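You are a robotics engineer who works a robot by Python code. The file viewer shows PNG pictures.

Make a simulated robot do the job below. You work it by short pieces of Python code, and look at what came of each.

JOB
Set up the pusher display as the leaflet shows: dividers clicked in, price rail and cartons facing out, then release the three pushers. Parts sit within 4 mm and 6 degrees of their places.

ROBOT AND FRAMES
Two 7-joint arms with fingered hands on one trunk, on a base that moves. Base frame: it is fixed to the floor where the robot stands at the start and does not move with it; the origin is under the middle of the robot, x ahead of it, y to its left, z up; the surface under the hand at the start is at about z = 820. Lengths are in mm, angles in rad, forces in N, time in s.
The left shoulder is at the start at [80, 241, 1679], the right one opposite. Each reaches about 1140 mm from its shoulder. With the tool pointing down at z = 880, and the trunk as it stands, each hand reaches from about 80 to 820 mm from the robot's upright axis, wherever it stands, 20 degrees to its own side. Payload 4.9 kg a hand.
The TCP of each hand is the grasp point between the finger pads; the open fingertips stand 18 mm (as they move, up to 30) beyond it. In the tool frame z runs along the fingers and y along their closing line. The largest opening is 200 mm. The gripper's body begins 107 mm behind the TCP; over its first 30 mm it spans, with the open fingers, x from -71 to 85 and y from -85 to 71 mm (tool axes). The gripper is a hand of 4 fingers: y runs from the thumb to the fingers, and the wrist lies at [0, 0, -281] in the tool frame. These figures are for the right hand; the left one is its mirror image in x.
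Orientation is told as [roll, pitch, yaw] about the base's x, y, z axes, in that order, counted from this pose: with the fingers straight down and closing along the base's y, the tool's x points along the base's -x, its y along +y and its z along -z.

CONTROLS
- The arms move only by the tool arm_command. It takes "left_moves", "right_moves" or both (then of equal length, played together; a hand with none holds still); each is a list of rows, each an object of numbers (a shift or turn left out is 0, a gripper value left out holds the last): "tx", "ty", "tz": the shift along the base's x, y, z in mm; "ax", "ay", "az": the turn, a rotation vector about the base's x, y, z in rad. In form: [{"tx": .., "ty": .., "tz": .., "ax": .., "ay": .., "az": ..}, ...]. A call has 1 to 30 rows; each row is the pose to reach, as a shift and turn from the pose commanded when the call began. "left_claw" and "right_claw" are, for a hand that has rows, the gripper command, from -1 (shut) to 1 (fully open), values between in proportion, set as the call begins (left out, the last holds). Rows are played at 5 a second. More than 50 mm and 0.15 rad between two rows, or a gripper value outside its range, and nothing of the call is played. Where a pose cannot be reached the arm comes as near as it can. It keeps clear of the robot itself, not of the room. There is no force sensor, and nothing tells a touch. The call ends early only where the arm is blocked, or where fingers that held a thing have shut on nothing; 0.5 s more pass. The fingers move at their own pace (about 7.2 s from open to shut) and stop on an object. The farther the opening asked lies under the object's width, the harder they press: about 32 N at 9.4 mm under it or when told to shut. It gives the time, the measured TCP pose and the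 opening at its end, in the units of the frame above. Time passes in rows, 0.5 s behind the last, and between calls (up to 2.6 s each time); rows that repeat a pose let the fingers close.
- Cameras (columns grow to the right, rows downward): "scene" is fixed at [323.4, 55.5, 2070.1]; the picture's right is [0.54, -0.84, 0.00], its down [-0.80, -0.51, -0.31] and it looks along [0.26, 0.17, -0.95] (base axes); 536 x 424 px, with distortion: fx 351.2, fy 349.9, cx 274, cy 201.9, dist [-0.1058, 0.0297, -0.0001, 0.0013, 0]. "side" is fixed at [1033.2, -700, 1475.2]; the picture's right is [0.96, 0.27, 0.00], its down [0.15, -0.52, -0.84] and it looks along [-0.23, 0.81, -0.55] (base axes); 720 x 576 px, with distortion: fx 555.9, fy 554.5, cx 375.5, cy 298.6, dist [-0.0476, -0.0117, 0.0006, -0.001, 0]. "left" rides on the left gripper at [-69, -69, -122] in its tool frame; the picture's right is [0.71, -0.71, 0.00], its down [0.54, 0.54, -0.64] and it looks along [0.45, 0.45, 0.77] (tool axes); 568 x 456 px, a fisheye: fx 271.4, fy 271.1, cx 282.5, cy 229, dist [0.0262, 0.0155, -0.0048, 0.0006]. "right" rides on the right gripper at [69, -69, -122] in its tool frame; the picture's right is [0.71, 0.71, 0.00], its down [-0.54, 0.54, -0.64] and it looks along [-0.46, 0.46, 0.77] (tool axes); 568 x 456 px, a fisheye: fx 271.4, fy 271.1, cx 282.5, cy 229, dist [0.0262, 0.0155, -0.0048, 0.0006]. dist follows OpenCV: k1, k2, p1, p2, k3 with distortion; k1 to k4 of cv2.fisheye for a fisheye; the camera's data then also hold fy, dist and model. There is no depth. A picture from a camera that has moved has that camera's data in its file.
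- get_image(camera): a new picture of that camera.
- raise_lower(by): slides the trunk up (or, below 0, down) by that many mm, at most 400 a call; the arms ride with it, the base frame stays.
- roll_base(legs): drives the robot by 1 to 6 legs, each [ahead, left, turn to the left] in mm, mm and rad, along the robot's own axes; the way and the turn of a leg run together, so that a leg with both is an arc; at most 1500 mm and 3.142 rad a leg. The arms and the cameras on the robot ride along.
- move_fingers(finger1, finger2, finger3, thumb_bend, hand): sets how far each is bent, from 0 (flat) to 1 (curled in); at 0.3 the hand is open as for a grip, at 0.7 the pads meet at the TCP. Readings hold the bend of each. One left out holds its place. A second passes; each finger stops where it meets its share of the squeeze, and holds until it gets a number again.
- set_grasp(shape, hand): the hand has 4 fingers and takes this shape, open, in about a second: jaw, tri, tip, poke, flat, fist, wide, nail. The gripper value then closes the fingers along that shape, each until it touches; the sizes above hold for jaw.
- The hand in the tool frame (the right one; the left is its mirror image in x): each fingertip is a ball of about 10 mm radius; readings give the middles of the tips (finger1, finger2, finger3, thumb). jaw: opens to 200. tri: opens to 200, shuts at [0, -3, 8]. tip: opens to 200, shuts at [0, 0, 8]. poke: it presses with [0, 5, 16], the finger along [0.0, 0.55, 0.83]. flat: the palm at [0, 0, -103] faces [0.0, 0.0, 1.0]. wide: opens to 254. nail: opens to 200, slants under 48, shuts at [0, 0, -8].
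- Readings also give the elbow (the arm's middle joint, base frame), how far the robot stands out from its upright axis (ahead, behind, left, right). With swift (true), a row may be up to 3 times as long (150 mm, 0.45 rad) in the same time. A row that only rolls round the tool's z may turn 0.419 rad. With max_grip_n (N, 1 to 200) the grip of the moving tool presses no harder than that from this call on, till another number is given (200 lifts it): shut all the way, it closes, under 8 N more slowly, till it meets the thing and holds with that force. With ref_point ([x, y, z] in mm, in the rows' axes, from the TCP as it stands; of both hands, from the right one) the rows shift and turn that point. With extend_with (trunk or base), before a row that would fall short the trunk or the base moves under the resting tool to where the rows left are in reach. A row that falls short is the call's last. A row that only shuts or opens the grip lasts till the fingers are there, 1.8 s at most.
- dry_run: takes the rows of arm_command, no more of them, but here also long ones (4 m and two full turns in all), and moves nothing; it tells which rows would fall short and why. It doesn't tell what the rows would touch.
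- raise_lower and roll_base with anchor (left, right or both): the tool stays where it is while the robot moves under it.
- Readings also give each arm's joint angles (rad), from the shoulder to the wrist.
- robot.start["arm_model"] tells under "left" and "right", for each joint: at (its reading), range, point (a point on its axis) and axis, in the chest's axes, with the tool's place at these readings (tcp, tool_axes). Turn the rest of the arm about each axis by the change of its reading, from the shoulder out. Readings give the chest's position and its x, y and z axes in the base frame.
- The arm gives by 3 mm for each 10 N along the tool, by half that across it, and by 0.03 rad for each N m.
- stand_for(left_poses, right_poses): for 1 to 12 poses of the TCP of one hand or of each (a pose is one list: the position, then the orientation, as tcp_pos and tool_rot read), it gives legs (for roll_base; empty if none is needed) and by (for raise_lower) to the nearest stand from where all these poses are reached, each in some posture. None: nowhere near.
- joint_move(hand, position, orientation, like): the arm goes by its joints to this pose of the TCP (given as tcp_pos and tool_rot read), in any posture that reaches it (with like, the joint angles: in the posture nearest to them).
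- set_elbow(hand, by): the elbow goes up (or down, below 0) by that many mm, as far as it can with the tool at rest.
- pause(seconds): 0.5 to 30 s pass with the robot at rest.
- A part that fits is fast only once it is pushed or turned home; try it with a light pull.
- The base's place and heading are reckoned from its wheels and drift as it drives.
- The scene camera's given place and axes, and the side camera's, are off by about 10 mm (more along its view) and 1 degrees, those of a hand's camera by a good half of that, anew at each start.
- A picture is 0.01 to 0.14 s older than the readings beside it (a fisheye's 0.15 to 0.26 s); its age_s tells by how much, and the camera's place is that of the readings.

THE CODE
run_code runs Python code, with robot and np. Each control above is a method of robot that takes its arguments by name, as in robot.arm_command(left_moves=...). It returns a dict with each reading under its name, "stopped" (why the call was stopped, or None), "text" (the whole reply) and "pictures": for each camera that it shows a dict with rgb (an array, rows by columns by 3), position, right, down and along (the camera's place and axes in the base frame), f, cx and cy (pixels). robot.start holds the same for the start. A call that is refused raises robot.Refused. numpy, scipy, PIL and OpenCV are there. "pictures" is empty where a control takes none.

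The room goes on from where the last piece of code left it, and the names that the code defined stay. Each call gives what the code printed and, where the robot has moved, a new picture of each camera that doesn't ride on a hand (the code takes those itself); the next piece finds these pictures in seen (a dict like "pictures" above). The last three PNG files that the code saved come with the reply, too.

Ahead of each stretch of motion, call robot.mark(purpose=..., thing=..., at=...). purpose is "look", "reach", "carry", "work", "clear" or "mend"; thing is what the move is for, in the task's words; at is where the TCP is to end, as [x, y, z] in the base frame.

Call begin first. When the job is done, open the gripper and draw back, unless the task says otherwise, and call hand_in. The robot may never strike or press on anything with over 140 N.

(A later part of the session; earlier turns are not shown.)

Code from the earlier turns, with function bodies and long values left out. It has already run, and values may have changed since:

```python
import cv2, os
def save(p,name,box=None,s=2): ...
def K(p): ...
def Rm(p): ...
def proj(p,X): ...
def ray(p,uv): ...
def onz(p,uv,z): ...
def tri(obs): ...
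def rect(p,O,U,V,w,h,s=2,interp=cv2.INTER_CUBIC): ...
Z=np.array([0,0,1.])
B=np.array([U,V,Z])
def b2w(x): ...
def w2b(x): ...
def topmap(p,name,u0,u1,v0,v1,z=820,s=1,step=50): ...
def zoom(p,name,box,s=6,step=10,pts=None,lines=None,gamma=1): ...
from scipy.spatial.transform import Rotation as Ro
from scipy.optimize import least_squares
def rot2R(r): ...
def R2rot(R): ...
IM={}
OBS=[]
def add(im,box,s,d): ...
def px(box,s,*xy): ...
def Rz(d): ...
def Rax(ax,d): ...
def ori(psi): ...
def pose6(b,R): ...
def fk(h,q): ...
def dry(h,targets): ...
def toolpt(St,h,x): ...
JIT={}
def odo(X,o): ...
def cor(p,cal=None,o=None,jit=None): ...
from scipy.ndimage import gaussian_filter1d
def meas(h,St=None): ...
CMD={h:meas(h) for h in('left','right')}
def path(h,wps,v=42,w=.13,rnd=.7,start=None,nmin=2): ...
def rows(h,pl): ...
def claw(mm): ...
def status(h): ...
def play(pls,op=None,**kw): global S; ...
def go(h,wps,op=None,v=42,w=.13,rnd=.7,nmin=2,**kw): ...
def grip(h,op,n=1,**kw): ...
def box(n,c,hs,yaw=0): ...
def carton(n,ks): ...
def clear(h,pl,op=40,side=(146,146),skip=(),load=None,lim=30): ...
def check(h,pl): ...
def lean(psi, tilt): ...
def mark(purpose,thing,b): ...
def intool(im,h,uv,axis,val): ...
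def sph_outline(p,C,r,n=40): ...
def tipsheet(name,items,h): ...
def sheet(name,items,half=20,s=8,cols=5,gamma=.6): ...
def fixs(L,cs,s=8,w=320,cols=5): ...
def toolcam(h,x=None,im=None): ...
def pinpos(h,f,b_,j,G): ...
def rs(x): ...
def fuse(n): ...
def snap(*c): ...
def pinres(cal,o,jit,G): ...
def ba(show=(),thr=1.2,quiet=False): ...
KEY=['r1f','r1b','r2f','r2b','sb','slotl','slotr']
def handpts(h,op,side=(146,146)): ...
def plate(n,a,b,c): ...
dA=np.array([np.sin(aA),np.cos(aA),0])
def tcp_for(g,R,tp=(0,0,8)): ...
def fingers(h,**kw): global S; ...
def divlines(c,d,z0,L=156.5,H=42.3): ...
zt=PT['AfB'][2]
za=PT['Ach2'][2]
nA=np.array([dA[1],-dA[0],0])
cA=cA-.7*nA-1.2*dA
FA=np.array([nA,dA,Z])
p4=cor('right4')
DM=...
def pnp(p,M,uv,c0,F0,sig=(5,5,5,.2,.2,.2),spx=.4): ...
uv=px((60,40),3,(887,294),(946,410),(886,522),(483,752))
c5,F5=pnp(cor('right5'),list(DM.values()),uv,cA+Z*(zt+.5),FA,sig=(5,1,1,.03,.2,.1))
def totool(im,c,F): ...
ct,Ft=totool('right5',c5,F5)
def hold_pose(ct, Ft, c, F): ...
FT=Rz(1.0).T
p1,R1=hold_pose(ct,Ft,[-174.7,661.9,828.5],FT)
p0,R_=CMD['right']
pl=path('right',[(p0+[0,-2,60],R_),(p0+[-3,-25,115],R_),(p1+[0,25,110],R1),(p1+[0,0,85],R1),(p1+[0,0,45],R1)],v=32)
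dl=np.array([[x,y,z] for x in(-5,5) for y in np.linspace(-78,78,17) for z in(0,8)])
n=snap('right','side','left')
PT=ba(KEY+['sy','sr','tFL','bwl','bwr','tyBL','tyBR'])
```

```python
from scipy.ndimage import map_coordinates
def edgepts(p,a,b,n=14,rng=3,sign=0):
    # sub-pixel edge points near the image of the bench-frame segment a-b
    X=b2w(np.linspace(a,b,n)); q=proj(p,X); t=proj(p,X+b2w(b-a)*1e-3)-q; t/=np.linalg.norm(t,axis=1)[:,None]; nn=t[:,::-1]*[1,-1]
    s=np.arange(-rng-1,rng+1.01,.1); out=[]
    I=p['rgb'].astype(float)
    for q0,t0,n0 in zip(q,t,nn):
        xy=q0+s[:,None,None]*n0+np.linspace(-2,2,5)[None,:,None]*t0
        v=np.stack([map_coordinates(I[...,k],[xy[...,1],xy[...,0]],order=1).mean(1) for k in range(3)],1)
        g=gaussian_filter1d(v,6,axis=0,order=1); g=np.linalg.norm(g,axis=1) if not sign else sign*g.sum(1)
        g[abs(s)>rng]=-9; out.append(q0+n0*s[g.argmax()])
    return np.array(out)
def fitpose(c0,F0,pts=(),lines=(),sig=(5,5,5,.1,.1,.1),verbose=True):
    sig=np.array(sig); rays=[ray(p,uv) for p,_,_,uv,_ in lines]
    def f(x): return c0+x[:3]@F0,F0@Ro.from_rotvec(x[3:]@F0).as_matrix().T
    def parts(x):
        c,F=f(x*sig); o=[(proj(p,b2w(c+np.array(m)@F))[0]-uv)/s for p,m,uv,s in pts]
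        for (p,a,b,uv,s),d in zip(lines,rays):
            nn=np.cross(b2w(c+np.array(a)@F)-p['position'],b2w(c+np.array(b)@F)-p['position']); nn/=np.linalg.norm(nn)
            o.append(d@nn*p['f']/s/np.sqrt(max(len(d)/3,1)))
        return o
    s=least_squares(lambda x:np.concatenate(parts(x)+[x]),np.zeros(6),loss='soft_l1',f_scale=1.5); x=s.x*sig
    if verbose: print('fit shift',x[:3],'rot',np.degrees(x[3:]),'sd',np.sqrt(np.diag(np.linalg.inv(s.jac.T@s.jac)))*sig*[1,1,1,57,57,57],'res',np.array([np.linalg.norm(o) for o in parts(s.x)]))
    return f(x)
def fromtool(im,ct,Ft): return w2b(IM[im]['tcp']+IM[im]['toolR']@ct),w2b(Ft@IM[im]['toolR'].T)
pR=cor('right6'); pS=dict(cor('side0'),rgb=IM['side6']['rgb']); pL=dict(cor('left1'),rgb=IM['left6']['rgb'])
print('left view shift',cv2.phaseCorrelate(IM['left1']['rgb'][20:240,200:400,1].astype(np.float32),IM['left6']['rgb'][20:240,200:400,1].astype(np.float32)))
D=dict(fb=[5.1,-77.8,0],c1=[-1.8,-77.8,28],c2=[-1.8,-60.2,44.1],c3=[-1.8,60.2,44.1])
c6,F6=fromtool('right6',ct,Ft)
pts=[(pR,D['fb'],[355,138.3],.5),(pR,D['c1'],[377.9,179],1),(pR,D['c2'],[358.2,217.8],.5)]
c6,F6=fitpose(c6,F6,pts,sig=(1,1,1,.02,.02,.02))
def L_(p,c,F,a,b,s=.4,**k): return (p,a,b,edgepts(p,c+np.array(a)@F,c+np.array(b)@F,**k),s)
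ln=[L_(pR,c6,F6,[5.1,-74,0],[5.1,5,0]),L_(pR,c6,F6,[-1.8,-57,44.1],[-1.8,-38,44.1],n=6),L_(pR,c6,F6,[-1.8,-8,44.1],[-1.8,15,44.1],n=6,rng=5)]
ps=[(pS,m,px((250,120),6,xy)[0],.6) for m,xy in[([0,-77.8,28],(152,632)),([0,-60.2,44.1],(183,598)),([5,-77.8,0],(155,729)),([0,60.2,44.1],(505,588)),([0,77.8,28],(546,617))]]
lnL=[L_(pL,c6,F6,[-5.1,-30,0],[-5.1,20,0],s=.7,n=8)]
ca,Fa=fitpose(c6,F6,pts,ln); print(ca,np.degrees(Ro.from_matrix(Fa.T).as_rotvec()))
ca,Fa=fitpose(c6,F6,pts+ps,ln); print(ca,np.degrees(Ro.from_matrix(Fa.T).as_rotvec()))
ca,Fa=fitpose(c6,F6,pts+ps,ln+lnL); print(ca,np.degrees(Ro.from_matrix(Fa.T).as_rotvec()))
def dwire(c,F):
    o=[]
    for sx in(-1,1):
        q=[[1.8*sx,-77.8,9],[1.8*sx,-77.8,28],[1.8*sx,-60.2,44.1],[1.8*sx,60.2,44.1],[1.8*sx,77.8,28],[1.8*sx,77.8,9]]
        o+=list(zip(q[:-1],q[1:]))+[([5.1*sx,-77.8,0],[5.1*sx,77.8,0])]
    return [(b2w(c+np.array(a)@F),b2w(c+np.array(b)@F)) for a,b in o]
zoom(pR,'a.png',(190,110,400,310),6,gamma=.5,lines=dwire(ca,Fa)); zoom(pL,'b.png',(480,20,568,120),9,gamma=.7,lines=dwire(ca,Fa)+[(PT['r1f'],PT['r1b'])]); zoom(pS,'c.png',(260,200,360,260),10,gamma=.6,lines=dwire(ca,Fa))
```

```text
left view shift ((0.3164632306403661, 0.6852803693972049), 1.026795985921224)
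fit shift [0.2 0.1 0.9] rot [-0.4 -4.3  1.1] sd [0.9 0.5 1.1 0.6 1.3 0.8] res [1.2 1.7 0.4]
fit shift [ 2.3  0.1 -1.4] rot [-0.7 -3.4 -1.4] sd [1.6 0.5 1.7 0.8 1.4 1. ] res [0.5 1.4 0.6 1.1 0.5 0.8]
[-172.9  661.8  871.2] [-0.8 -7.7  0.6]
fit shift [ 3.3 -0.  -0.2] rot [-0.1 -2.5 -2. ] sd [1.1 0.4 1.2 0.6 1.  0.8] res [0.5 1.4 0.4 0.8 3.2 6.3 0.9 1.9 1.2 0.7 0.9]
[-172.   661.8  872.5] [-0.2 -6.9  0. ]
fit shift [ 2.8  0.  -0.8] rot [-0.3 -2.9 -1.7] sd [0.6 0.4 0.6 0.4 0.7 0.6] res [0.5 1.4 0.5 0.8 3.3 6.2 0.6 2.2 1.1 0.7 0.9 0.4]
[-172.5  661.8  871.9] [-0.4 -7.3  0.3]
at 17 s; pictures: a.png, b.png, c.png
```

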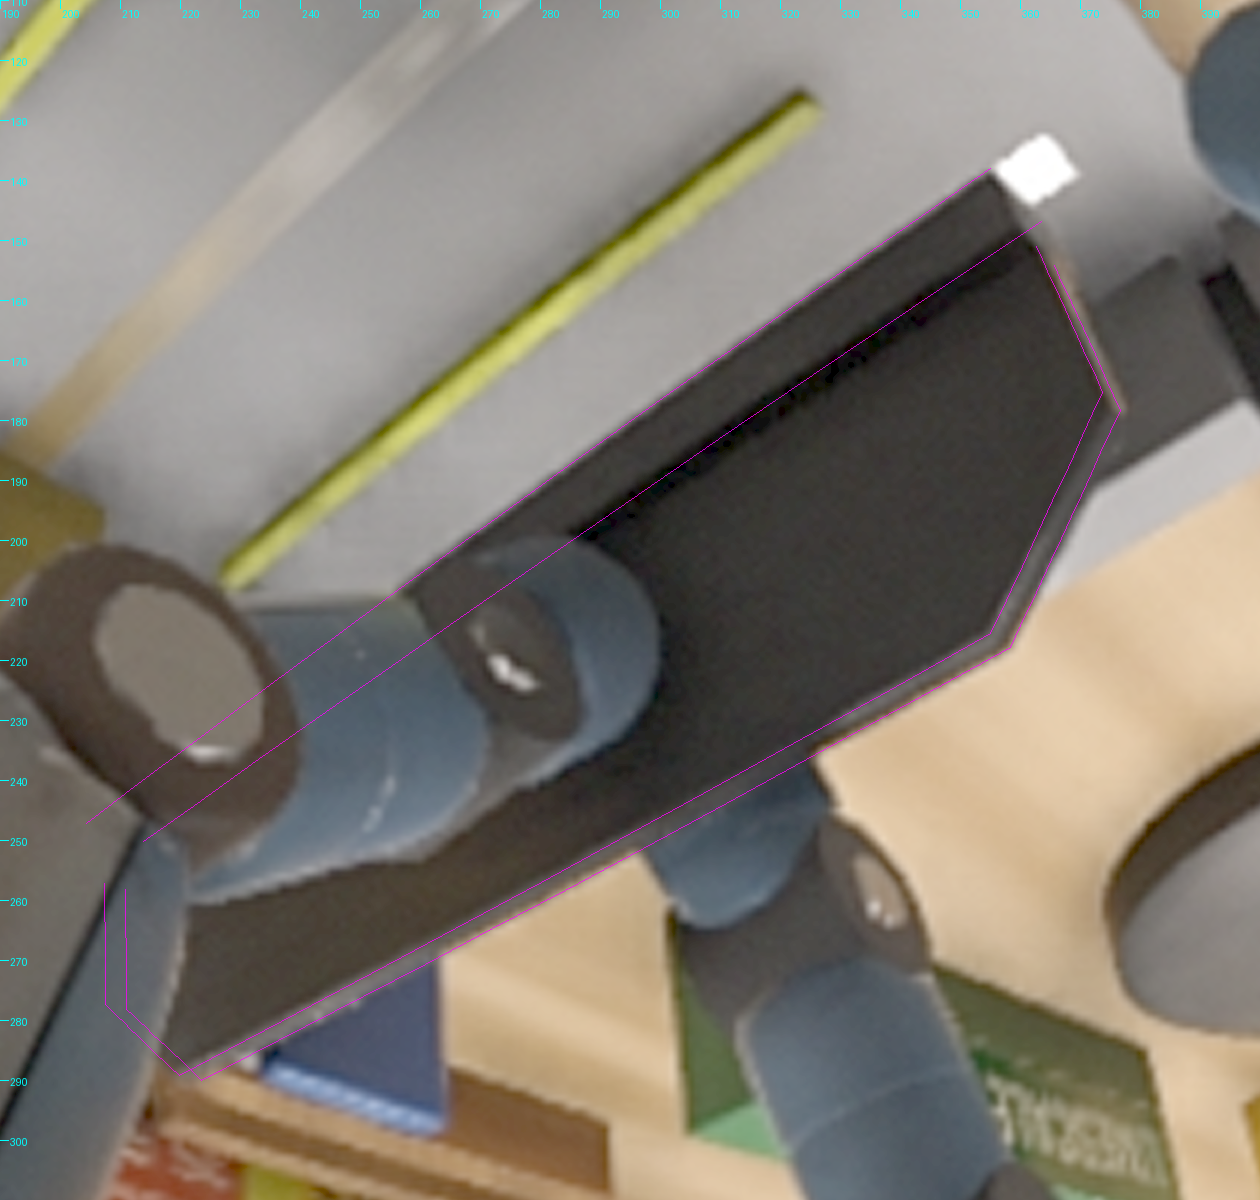

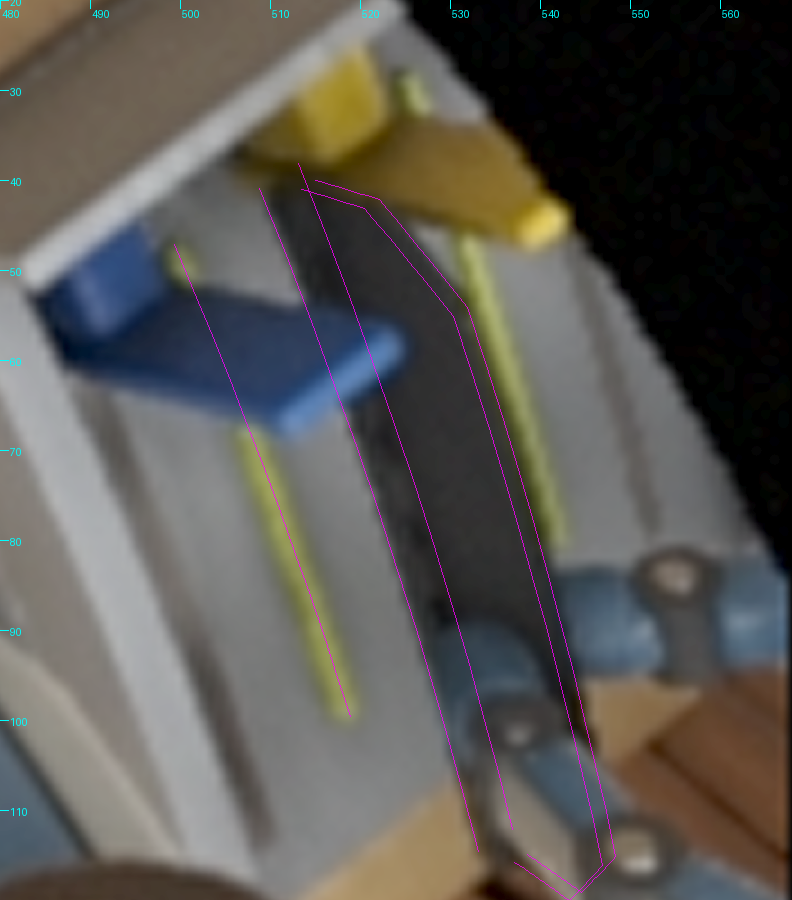

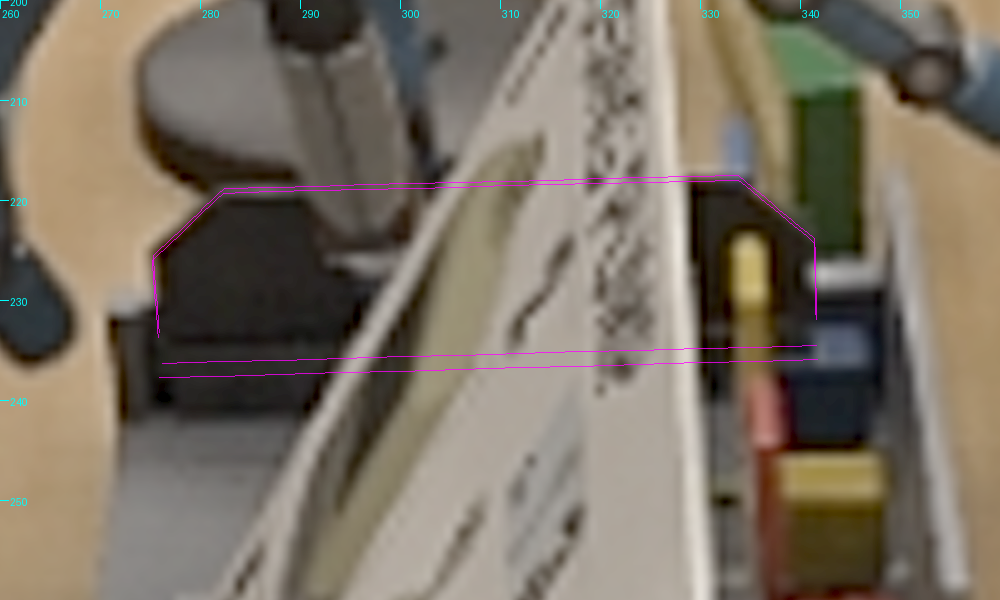

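```python
def correct(h,c,F,c2,F2):   # commanded pose that takes the held thing from (c,F) to (c2,F2)
    Q=F2.T@F; p,R=CMD[h]
    return np.array(c2,float)+Q@(p-c),B.T@Q@B@R
FT=Rz(.85).T
ca,Fa=fitpose(c6,F6,pts+[ps[0],ps[4]],ln+lnL); print(ca,np.degrees(Ro.from_matrix(Fa.T).as_rotvec()))
RIB1=np.array([-174.7,661.6,828.6]); RIB2=np.array([-100.1,662.7,828.6])
p2,R2=correct('right',ca,Fa,RIB1+[0,.5,11],FT)
clear('right',[(p2,R2),(p2-Z*11,R2)],6,side=(88,146),lim=25)
go('right',[(p2,R2)],v=12,w=.05)
n=snap('right','side','left')
ct,Ft=totool('right6',ca,Fa); c7,F7=fromtool(n[0],ct,Ft); print(c7,np.degrees(Ro.from_matrix(F7.T).as_rotvec()))
def ribwire(c): return [(b2w(c+np.array([sx*2,-59,z])@FT),b2w(c+np.array([sx*2,59,z])@FT)) for sx,z in[(-1,5),(1,5),(1,0)]]
pR=cor(n[0]); pL=dict(cor('left1'),rgb=IM[n[2]]['rgb'])
zoom(pR,'a.png',(190,110,400,310),6,gamma=.5,lines=dwire(c7,F7)+ribwire(RIB1)); zoom(pL,'b.png',(480,20,568,120),9,gamma=.7,lines=dwire(c7,F7)); zoom(pR,'c.png',(240,110,400,230),8,gamma=.5)
```

```text
fit shift [ 2.8  0.  -0.7] rot [-0.4 -2.8 -1.7] sd [0.6 0.4 0.6 0.5 0.7 0.6] res [0.5 1.4 0.5 0.8 2.2 1.1 0.6 0.9 0.5]
[-172.4  661.8  872. ] [-0.5 -7.2  0.3]
clear 2 {'backwall': (8, 'f3tip', 1), 'py': (13, 'f3a', 1), 'bench': (17, 'f1tip', 1)}
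right tcp [-166.4  641.8  875.2] err [ 0.4 -0.8 -0.1] roterr [0.04, -0.33, -0.27] w 72.9 elbow [ 314.   534.6 1262. ] q [0.4, 0.384, -1.876, 1.48, 0.281, -1.042, -0.117] 
  tips [[88.3, -0.7, 8.0], [-1.0, 13.2, 9.3], [-145.9, 0.2, -12.2], [0.7, -3.9, 5.6]] bend [0.39, 0.68, 0.0, 0.72] chest z 1679.4 t 18.7
snap ['right7', 'side7', 'left7']
[-174.2  662.3  840.8] [-0.1 -0.2  0.8]
at 19 s; pictures: scene, side, a.png, b.png, c.png
```

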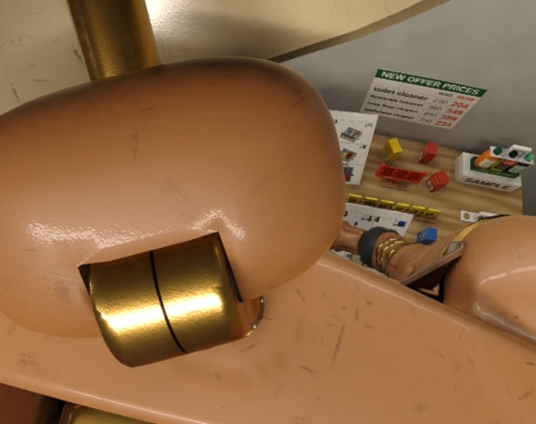

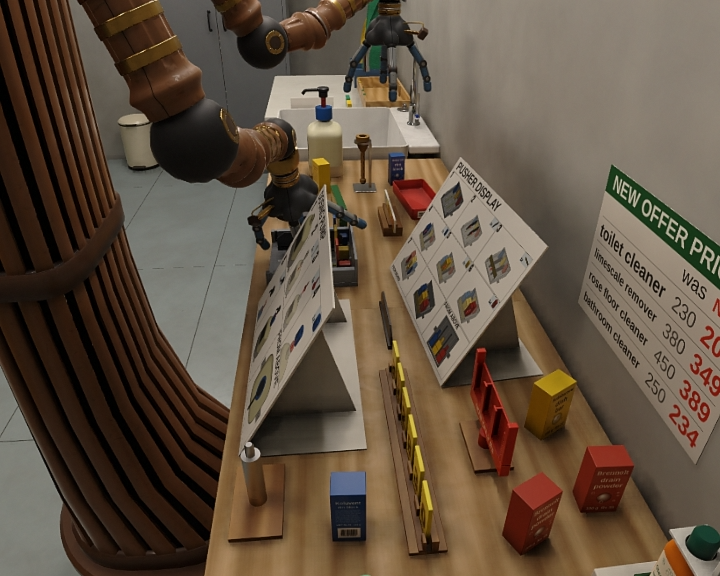

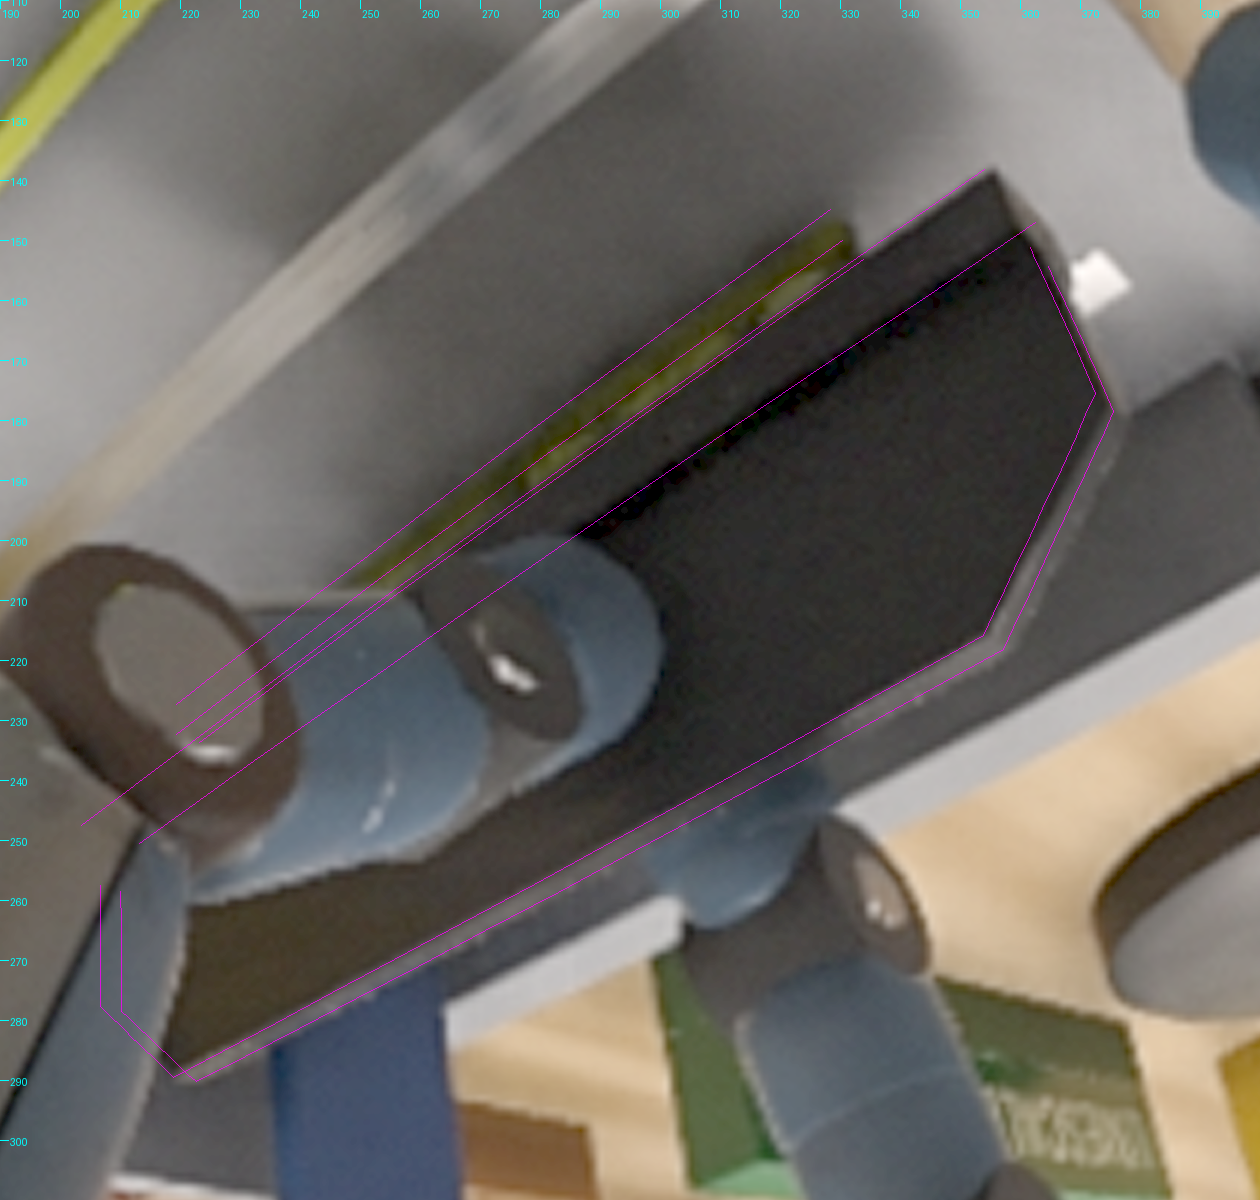

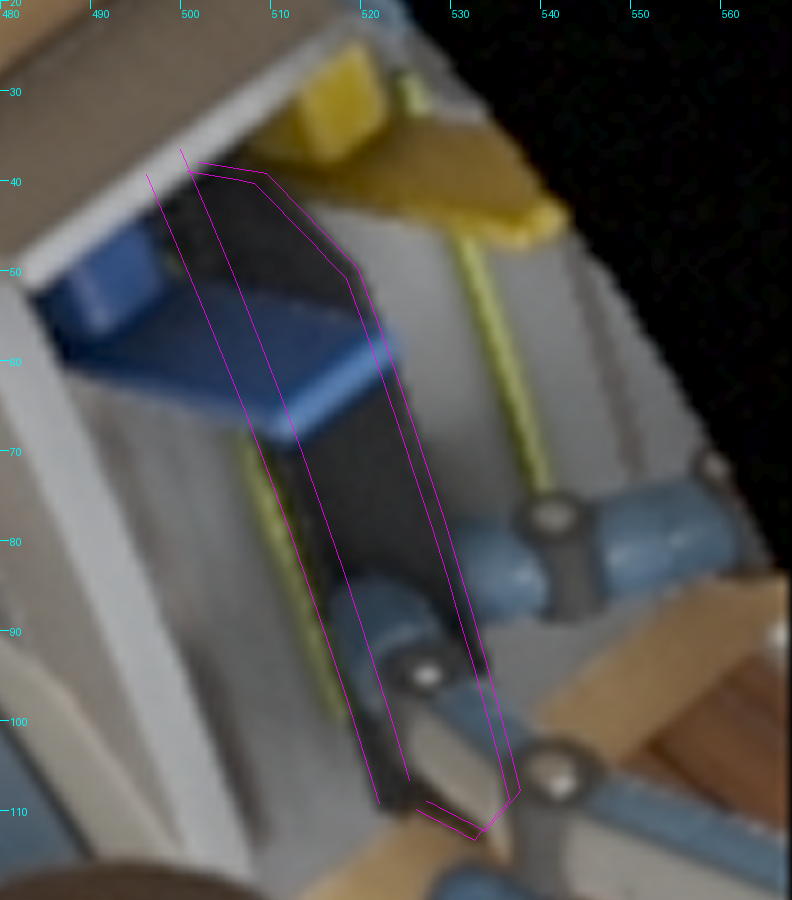

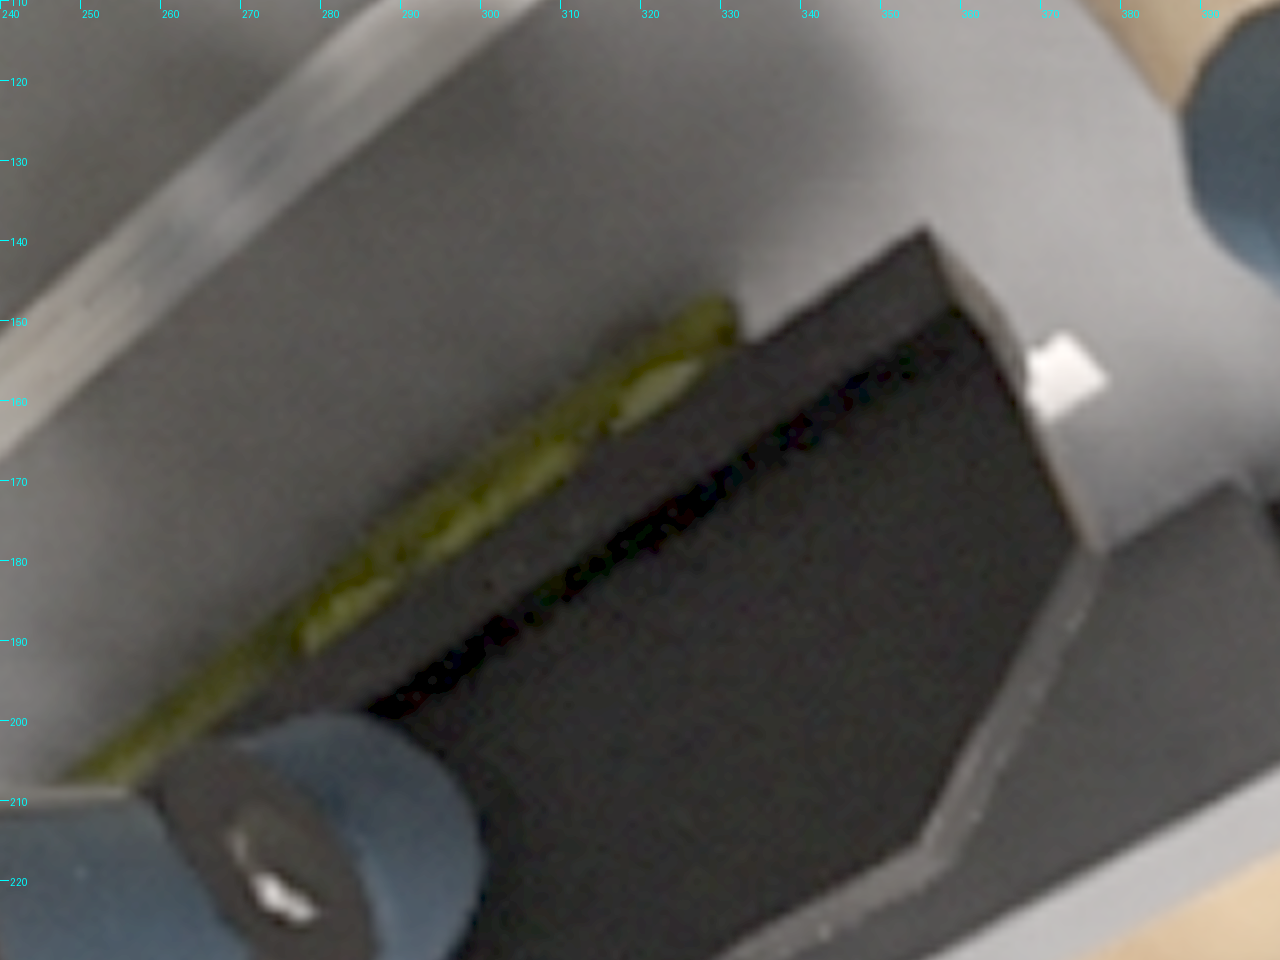

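```python
def ask(im,keys,name='a.png',half=12,s=12,cols=5,gamma=.7):
    global ASK
    ASK=[(im,k,*proj(cor(im),PT[k])[0]) for k in keys]; ASK=[a for a in ASK if 3<a[2]<565 and 3<a[3]<453]
    sheet(name,[(a[0],a[2],a[3]) for a in ASK],half,s,cols,gamma); print(list(enumerate(a[1] for a in ASK)))
def tell(cs,half=12,s=12,cols=5):
    for im,k,x,y in fixs(ASK,cs,s,2*half*s,cols): OBS.append((im,k,np.array([x,y])))
ask('right7',['sb','sy','sr','r2f','r2b','slotl','dpin','railL','pb','pr'])
```

```text
[(0, 'sb'), (1, 'sy'), (2, 'sr'), (3, 'r2f'), (4, 'r2b'), (5, 'slotl'), (6, 'dpin'), (7, 'railL'), (8, 'pb'), (9, 'pr')]
at 19 s; pictures: a.png
```

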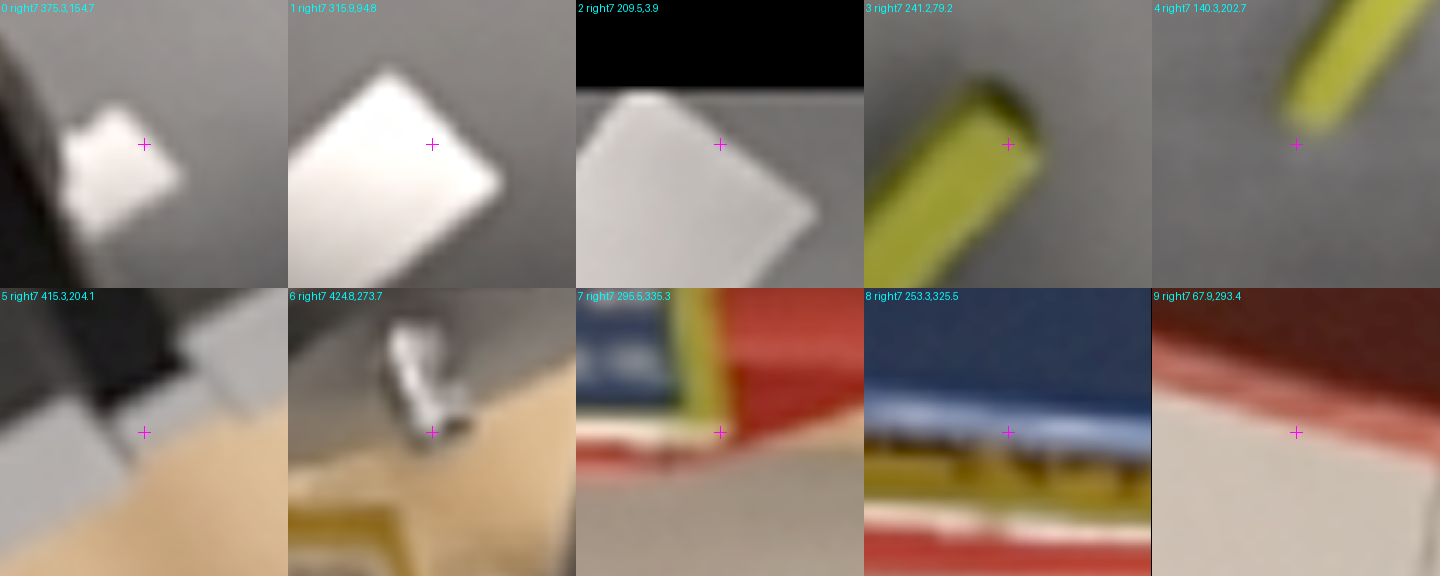

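```python
tell([(150,138),(448,123),(735,143),(1013,130),(1306,132),None,(444,421),(731,431)])
OBS[:]=[o for o in OBS if not(o[0]=='right6' and o[1]=='slotl')]
PT=ba(KEY+['sy','sr'],quiet=True); print(JIT['right7'][:3],np.degrees(JIT['right7'][3:]))
pR=cor('right7'); pL=dict(cor('left1'),rgb=IM['left7']['rgb']); pL['cx']+=.3; pL['cy']+=.7
pts=[(pR,D['fb'],[355.7,138.1],.5),(pR,D['c1'],[378,179],1),(pR,D['c2'],[358.3,218.2],.7)]
ln=[L_(pR,c7,F7,[5.1,-76,0],[5.1,-60,0],n=5),L_(pR,c7,F7,[-1.8,20,44.1],[-1.8,50,44.1],n=6,sign=0,rng=1.5)]
lnL=[L_(pL,c7,F7,[1.8,10,44.1],[1.8,45,44.1],s=.5,n=8)]
ca,Fa=fitpose(c7,F7,pts,ln+lnL,sig=(1,1,1,.008,.015,.008)); print(ca,np.degrees(Ro.from_matrix(Fa.T).as_rotvec()))
for nm,c in(('1',RIB1),('2',RIB2)):
    p6=cor('right6'); e=[]
    for sx in(-1,1):
        q=w2b(onz(p6,edgepts(p6,c+np.array([2*sx,-52,5])@FT,c+np.array([2*sx,52,5])@FT,rng=1.6),PT['r1f'][2])); e.append(np.polyfit(q[:,1]-662,q[:,0],1))
    print(nm,'edges',[(round(np.degrees(-a),2),round(b,2)) for a,b in e])
```

```text
b2a [563.9 697.8 910.7] +- [1.  1.4 1.3] [('scene0', 1.3)]
pb [-206.   722.3  910. ] +- [0.5 0.6 1.3] [('side0', 1.3)]
r1b [-175.8  720.8  833.2] +- [0.5 0.6 1.3] []
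r1f [-174.2  602.5  833.1] +- [0.5 0.7 1.3] []
r2b [-101.2  722.   833. ] +- [0.7 0.7 1.3] []
r2f [-99.2 603.5 833.1] +- [0.5 0.6 1.3] []
sb [-204.3  583.7  828.3] +- [0.5 0.7 1.3] []
slotl [-232.8  577.   860. ] +- [0.8 0.8 1.6] []
slotr [-32.4 582.1 860. ] +- [0.9 1.2 1.6] []
sr [-65.2 585.6 828.4] +- [0.5 0.6 1.3] []
sy [-136.5  584.9  828.3] +- [0.5 0.6 1.3] []
[-0.2  0.3  0. ] [-0.  -0.1  0. ]
fit shift [ 0.3 -0.4  0.6] rot [-0.1 -0.2 -0. ] sd [0.5 0.3 0.3 0.3 0.6 0.3] res [1.  1.2 0.5 6.5 0.7 0.6]
[-173.9  661.8  841.4] [-0.1 -0.4  0.8]
1 edges [(np.float64(0.87), np.float64(-176.64)), (np.float64(0.77), np.float64(-173.15))]
2 edges [(np.float64(0.83), np.float64(-101.61)), (np.float64(0.86), np.float64(-98.08))]
at 19 s; pictures: none, as the robot has not moved
```

```python
RIB1=np.array([-174.9,661.7,828.1]); RIB2=np.array([-99.9,662.7,828.1])
p,R=CMD['right']
mark('work','first divider',p+[-1,0,-19])
go('right',[(p+[-1,.2,-4],R),(p+[-1,.2,-14],R)],v=4,rnd=.3)
n=snap('right','side','left')
ct,Ft=totool('right7',ca,Fa); c8,F8=fromtool(n[0],ct,Ft); print(c8,np.degrees(Ro.from_matrix(F8.T).as_rotvec()))
pR=cor(n[0]); pL=dict(pL,rgb=IM[n[2]]['rgb'])
zoom(pR,'a.png',(190,110,400,310),6,gamma=.5,lines=dwire(RIB1,FT)); zoom(pL,'b.png',(480,20,568,120),9,gamma=.7,lines=dwire(RIB1,FT)); zoom(dict(pS,rgb=IM[n[1]]['rgb']),'c.png',(260,200,380,270),10,gamma=.6,lines=dwire(RIB1,FT))
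```

```text
right tcp [-166.1  642.2  862.5] err [ 1.7 -0.6  1.2] roterr [0.04, -0.28, -0.26] w 72.9 elbow [ 308.7  532.7 1259.8] q [0.379, 0.375, -1.859, 1.442, 0.279, -1.012, -0.124] 
  tips [[88.3, -0.7, 8.0], [-0.5, 13.6, 9.2], [-145.9, 0.2, -12.2], [0.7, -3.9, 5.6]] bend [0.39, 0.68, 0.0, 0.73] chest z 1679.2 t 20.4
snap ['right8', 'side8', 'left8']
[-174.2  661.6  828.6] [-0.2 -0.3  0.8]
at 20 s; pictures: scene, side, a.png, b.png, c.png
```

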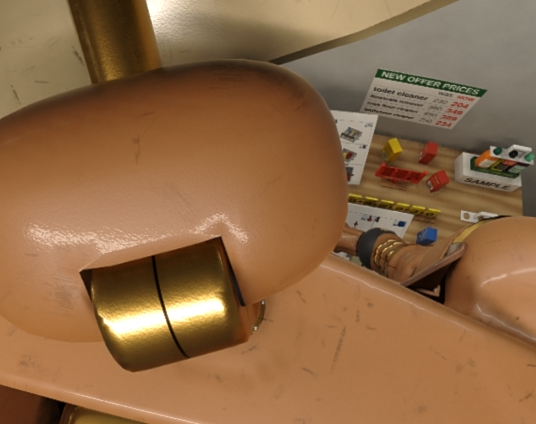

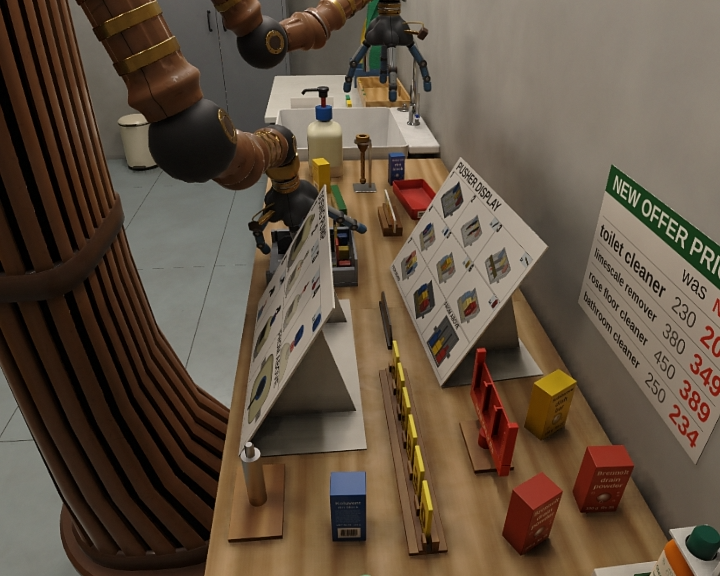

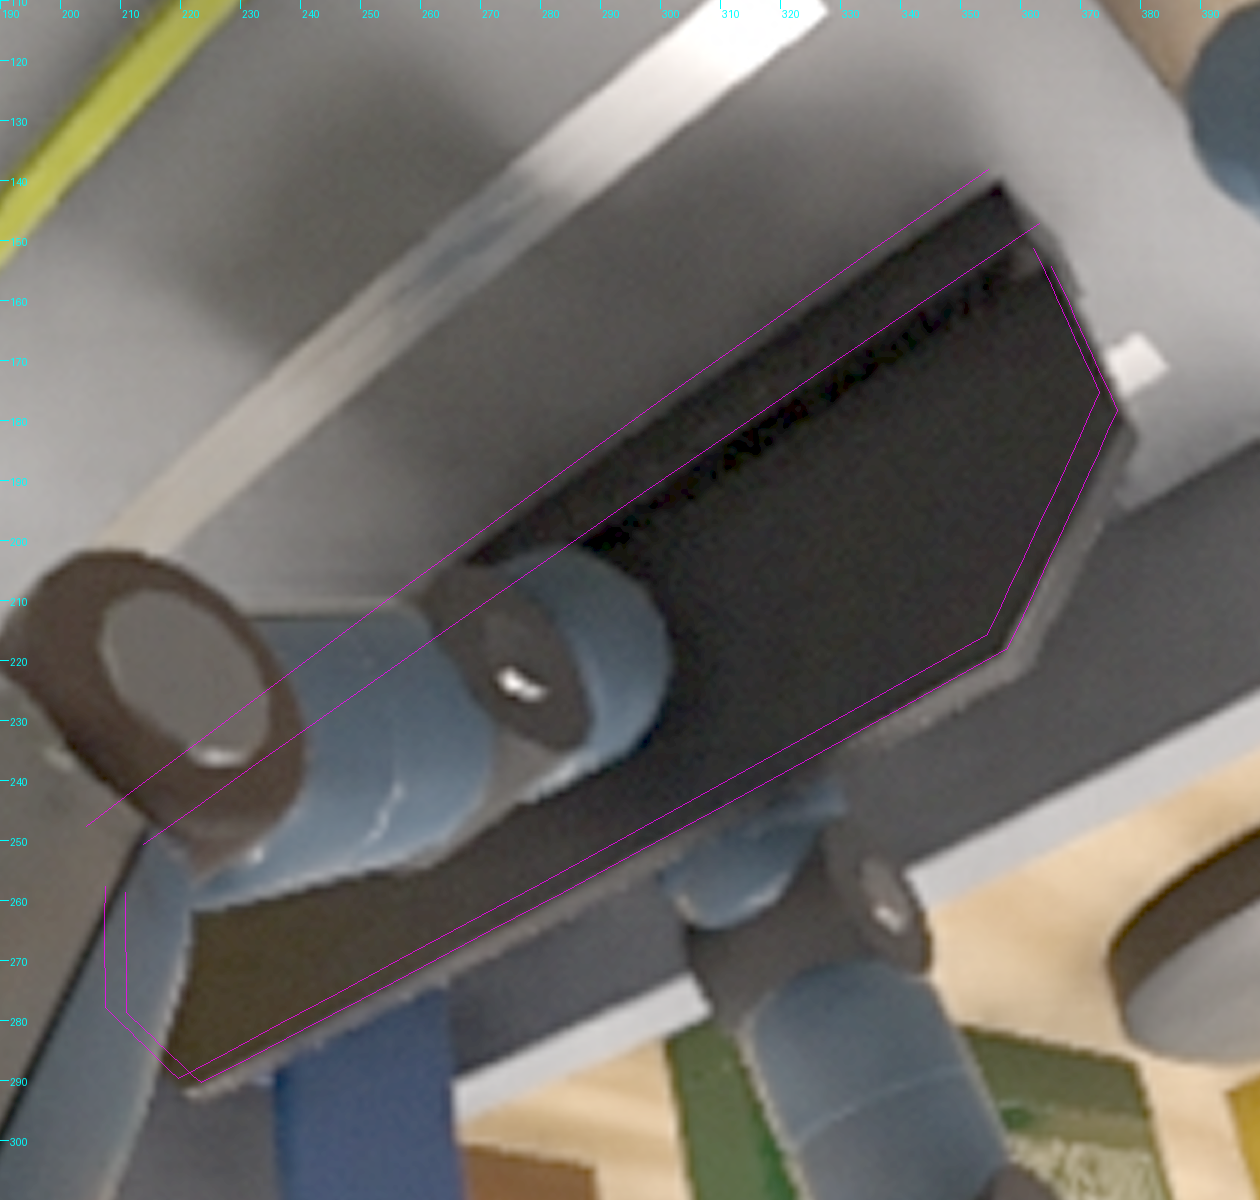

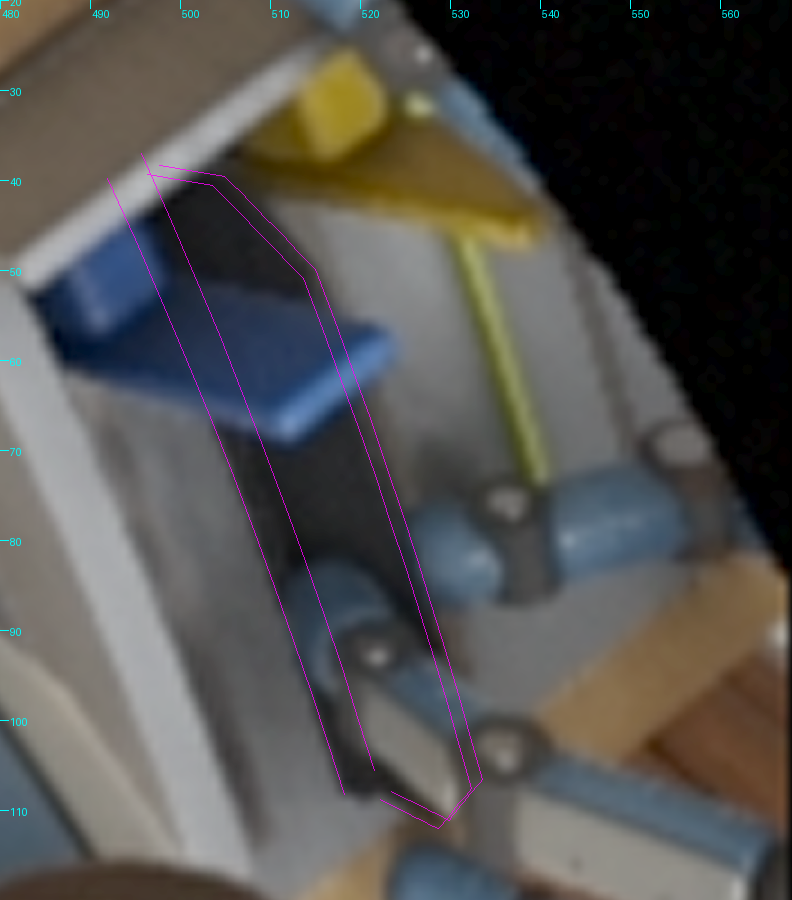

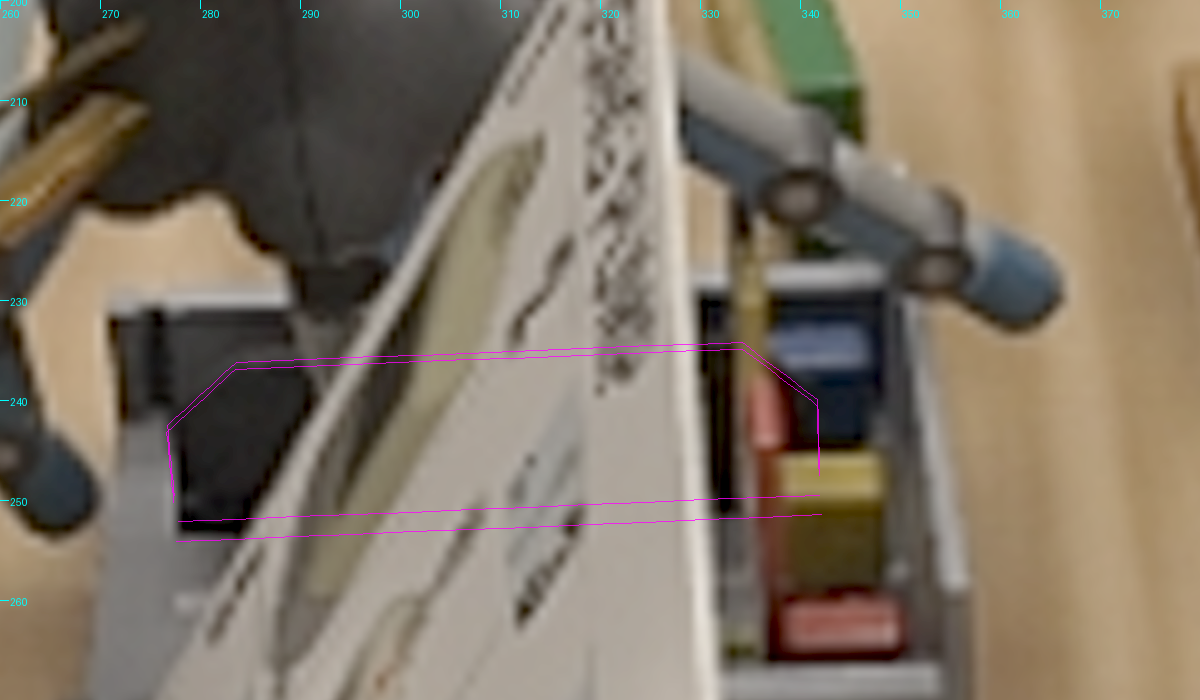

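```python
p,R=CMD['right']
go('right',[(p+[0,0,-6],R)],v=2.5)
def look_div(rib):
    global pR,pL
    n=snap('right','side','left'); c8,F8=fromtool(n[0],ct,Ft); print(c8,np.degrees(Ro.from_matrix(F8.T).as_rotvec()))
    pR=cor(n[0]); pL=dict(pL,rgb=IM[n[2]]['rgb'])
    zoom(pR,'a.png',(190,110,400,310),6,gamma=.5,lines=dwire(rib,FT),pts=[PT[k] for k in('sb','sy','sr')]); zoom(pL,'b.png',(480,20,568,120),9,gamma=.7,lines=dwire(rib,FT)); zoom(dict(pS,rgb=IM[n[1]]['rgb']),'c.png',(260,200,380,270),10,gamma=.6,lines=dwire(rib,FT)); return n
n=look_div(RIB1)
```

```text
right tcp [-168.3  642.4  860.4] err [-0.5 -0.3  5.1] roterr [0.21, 0.12, -0.1] w 72.9 elbow [ 309.4  532.2 1260.1] q [0.379, 0.374, -1.857, 1.433, 0.279, -1.0, -0.127] 
  tips [[88.3, -0.7, 8.0], [0.1, 13.2, 9.5], [-145.9, 0.2, -12.2], [0.7, -3.8, 4.8]] bend [0.39, 0.68, 0.0, 0.72] chest z 1679.8 t 21.3
snap ['right9', 'side9', 'left9']
[-174.9  661.9  826.8] [-0.  -0.1  0.9]
at 21 s; pictures: scene, side, a.png, b.png, c.png
```

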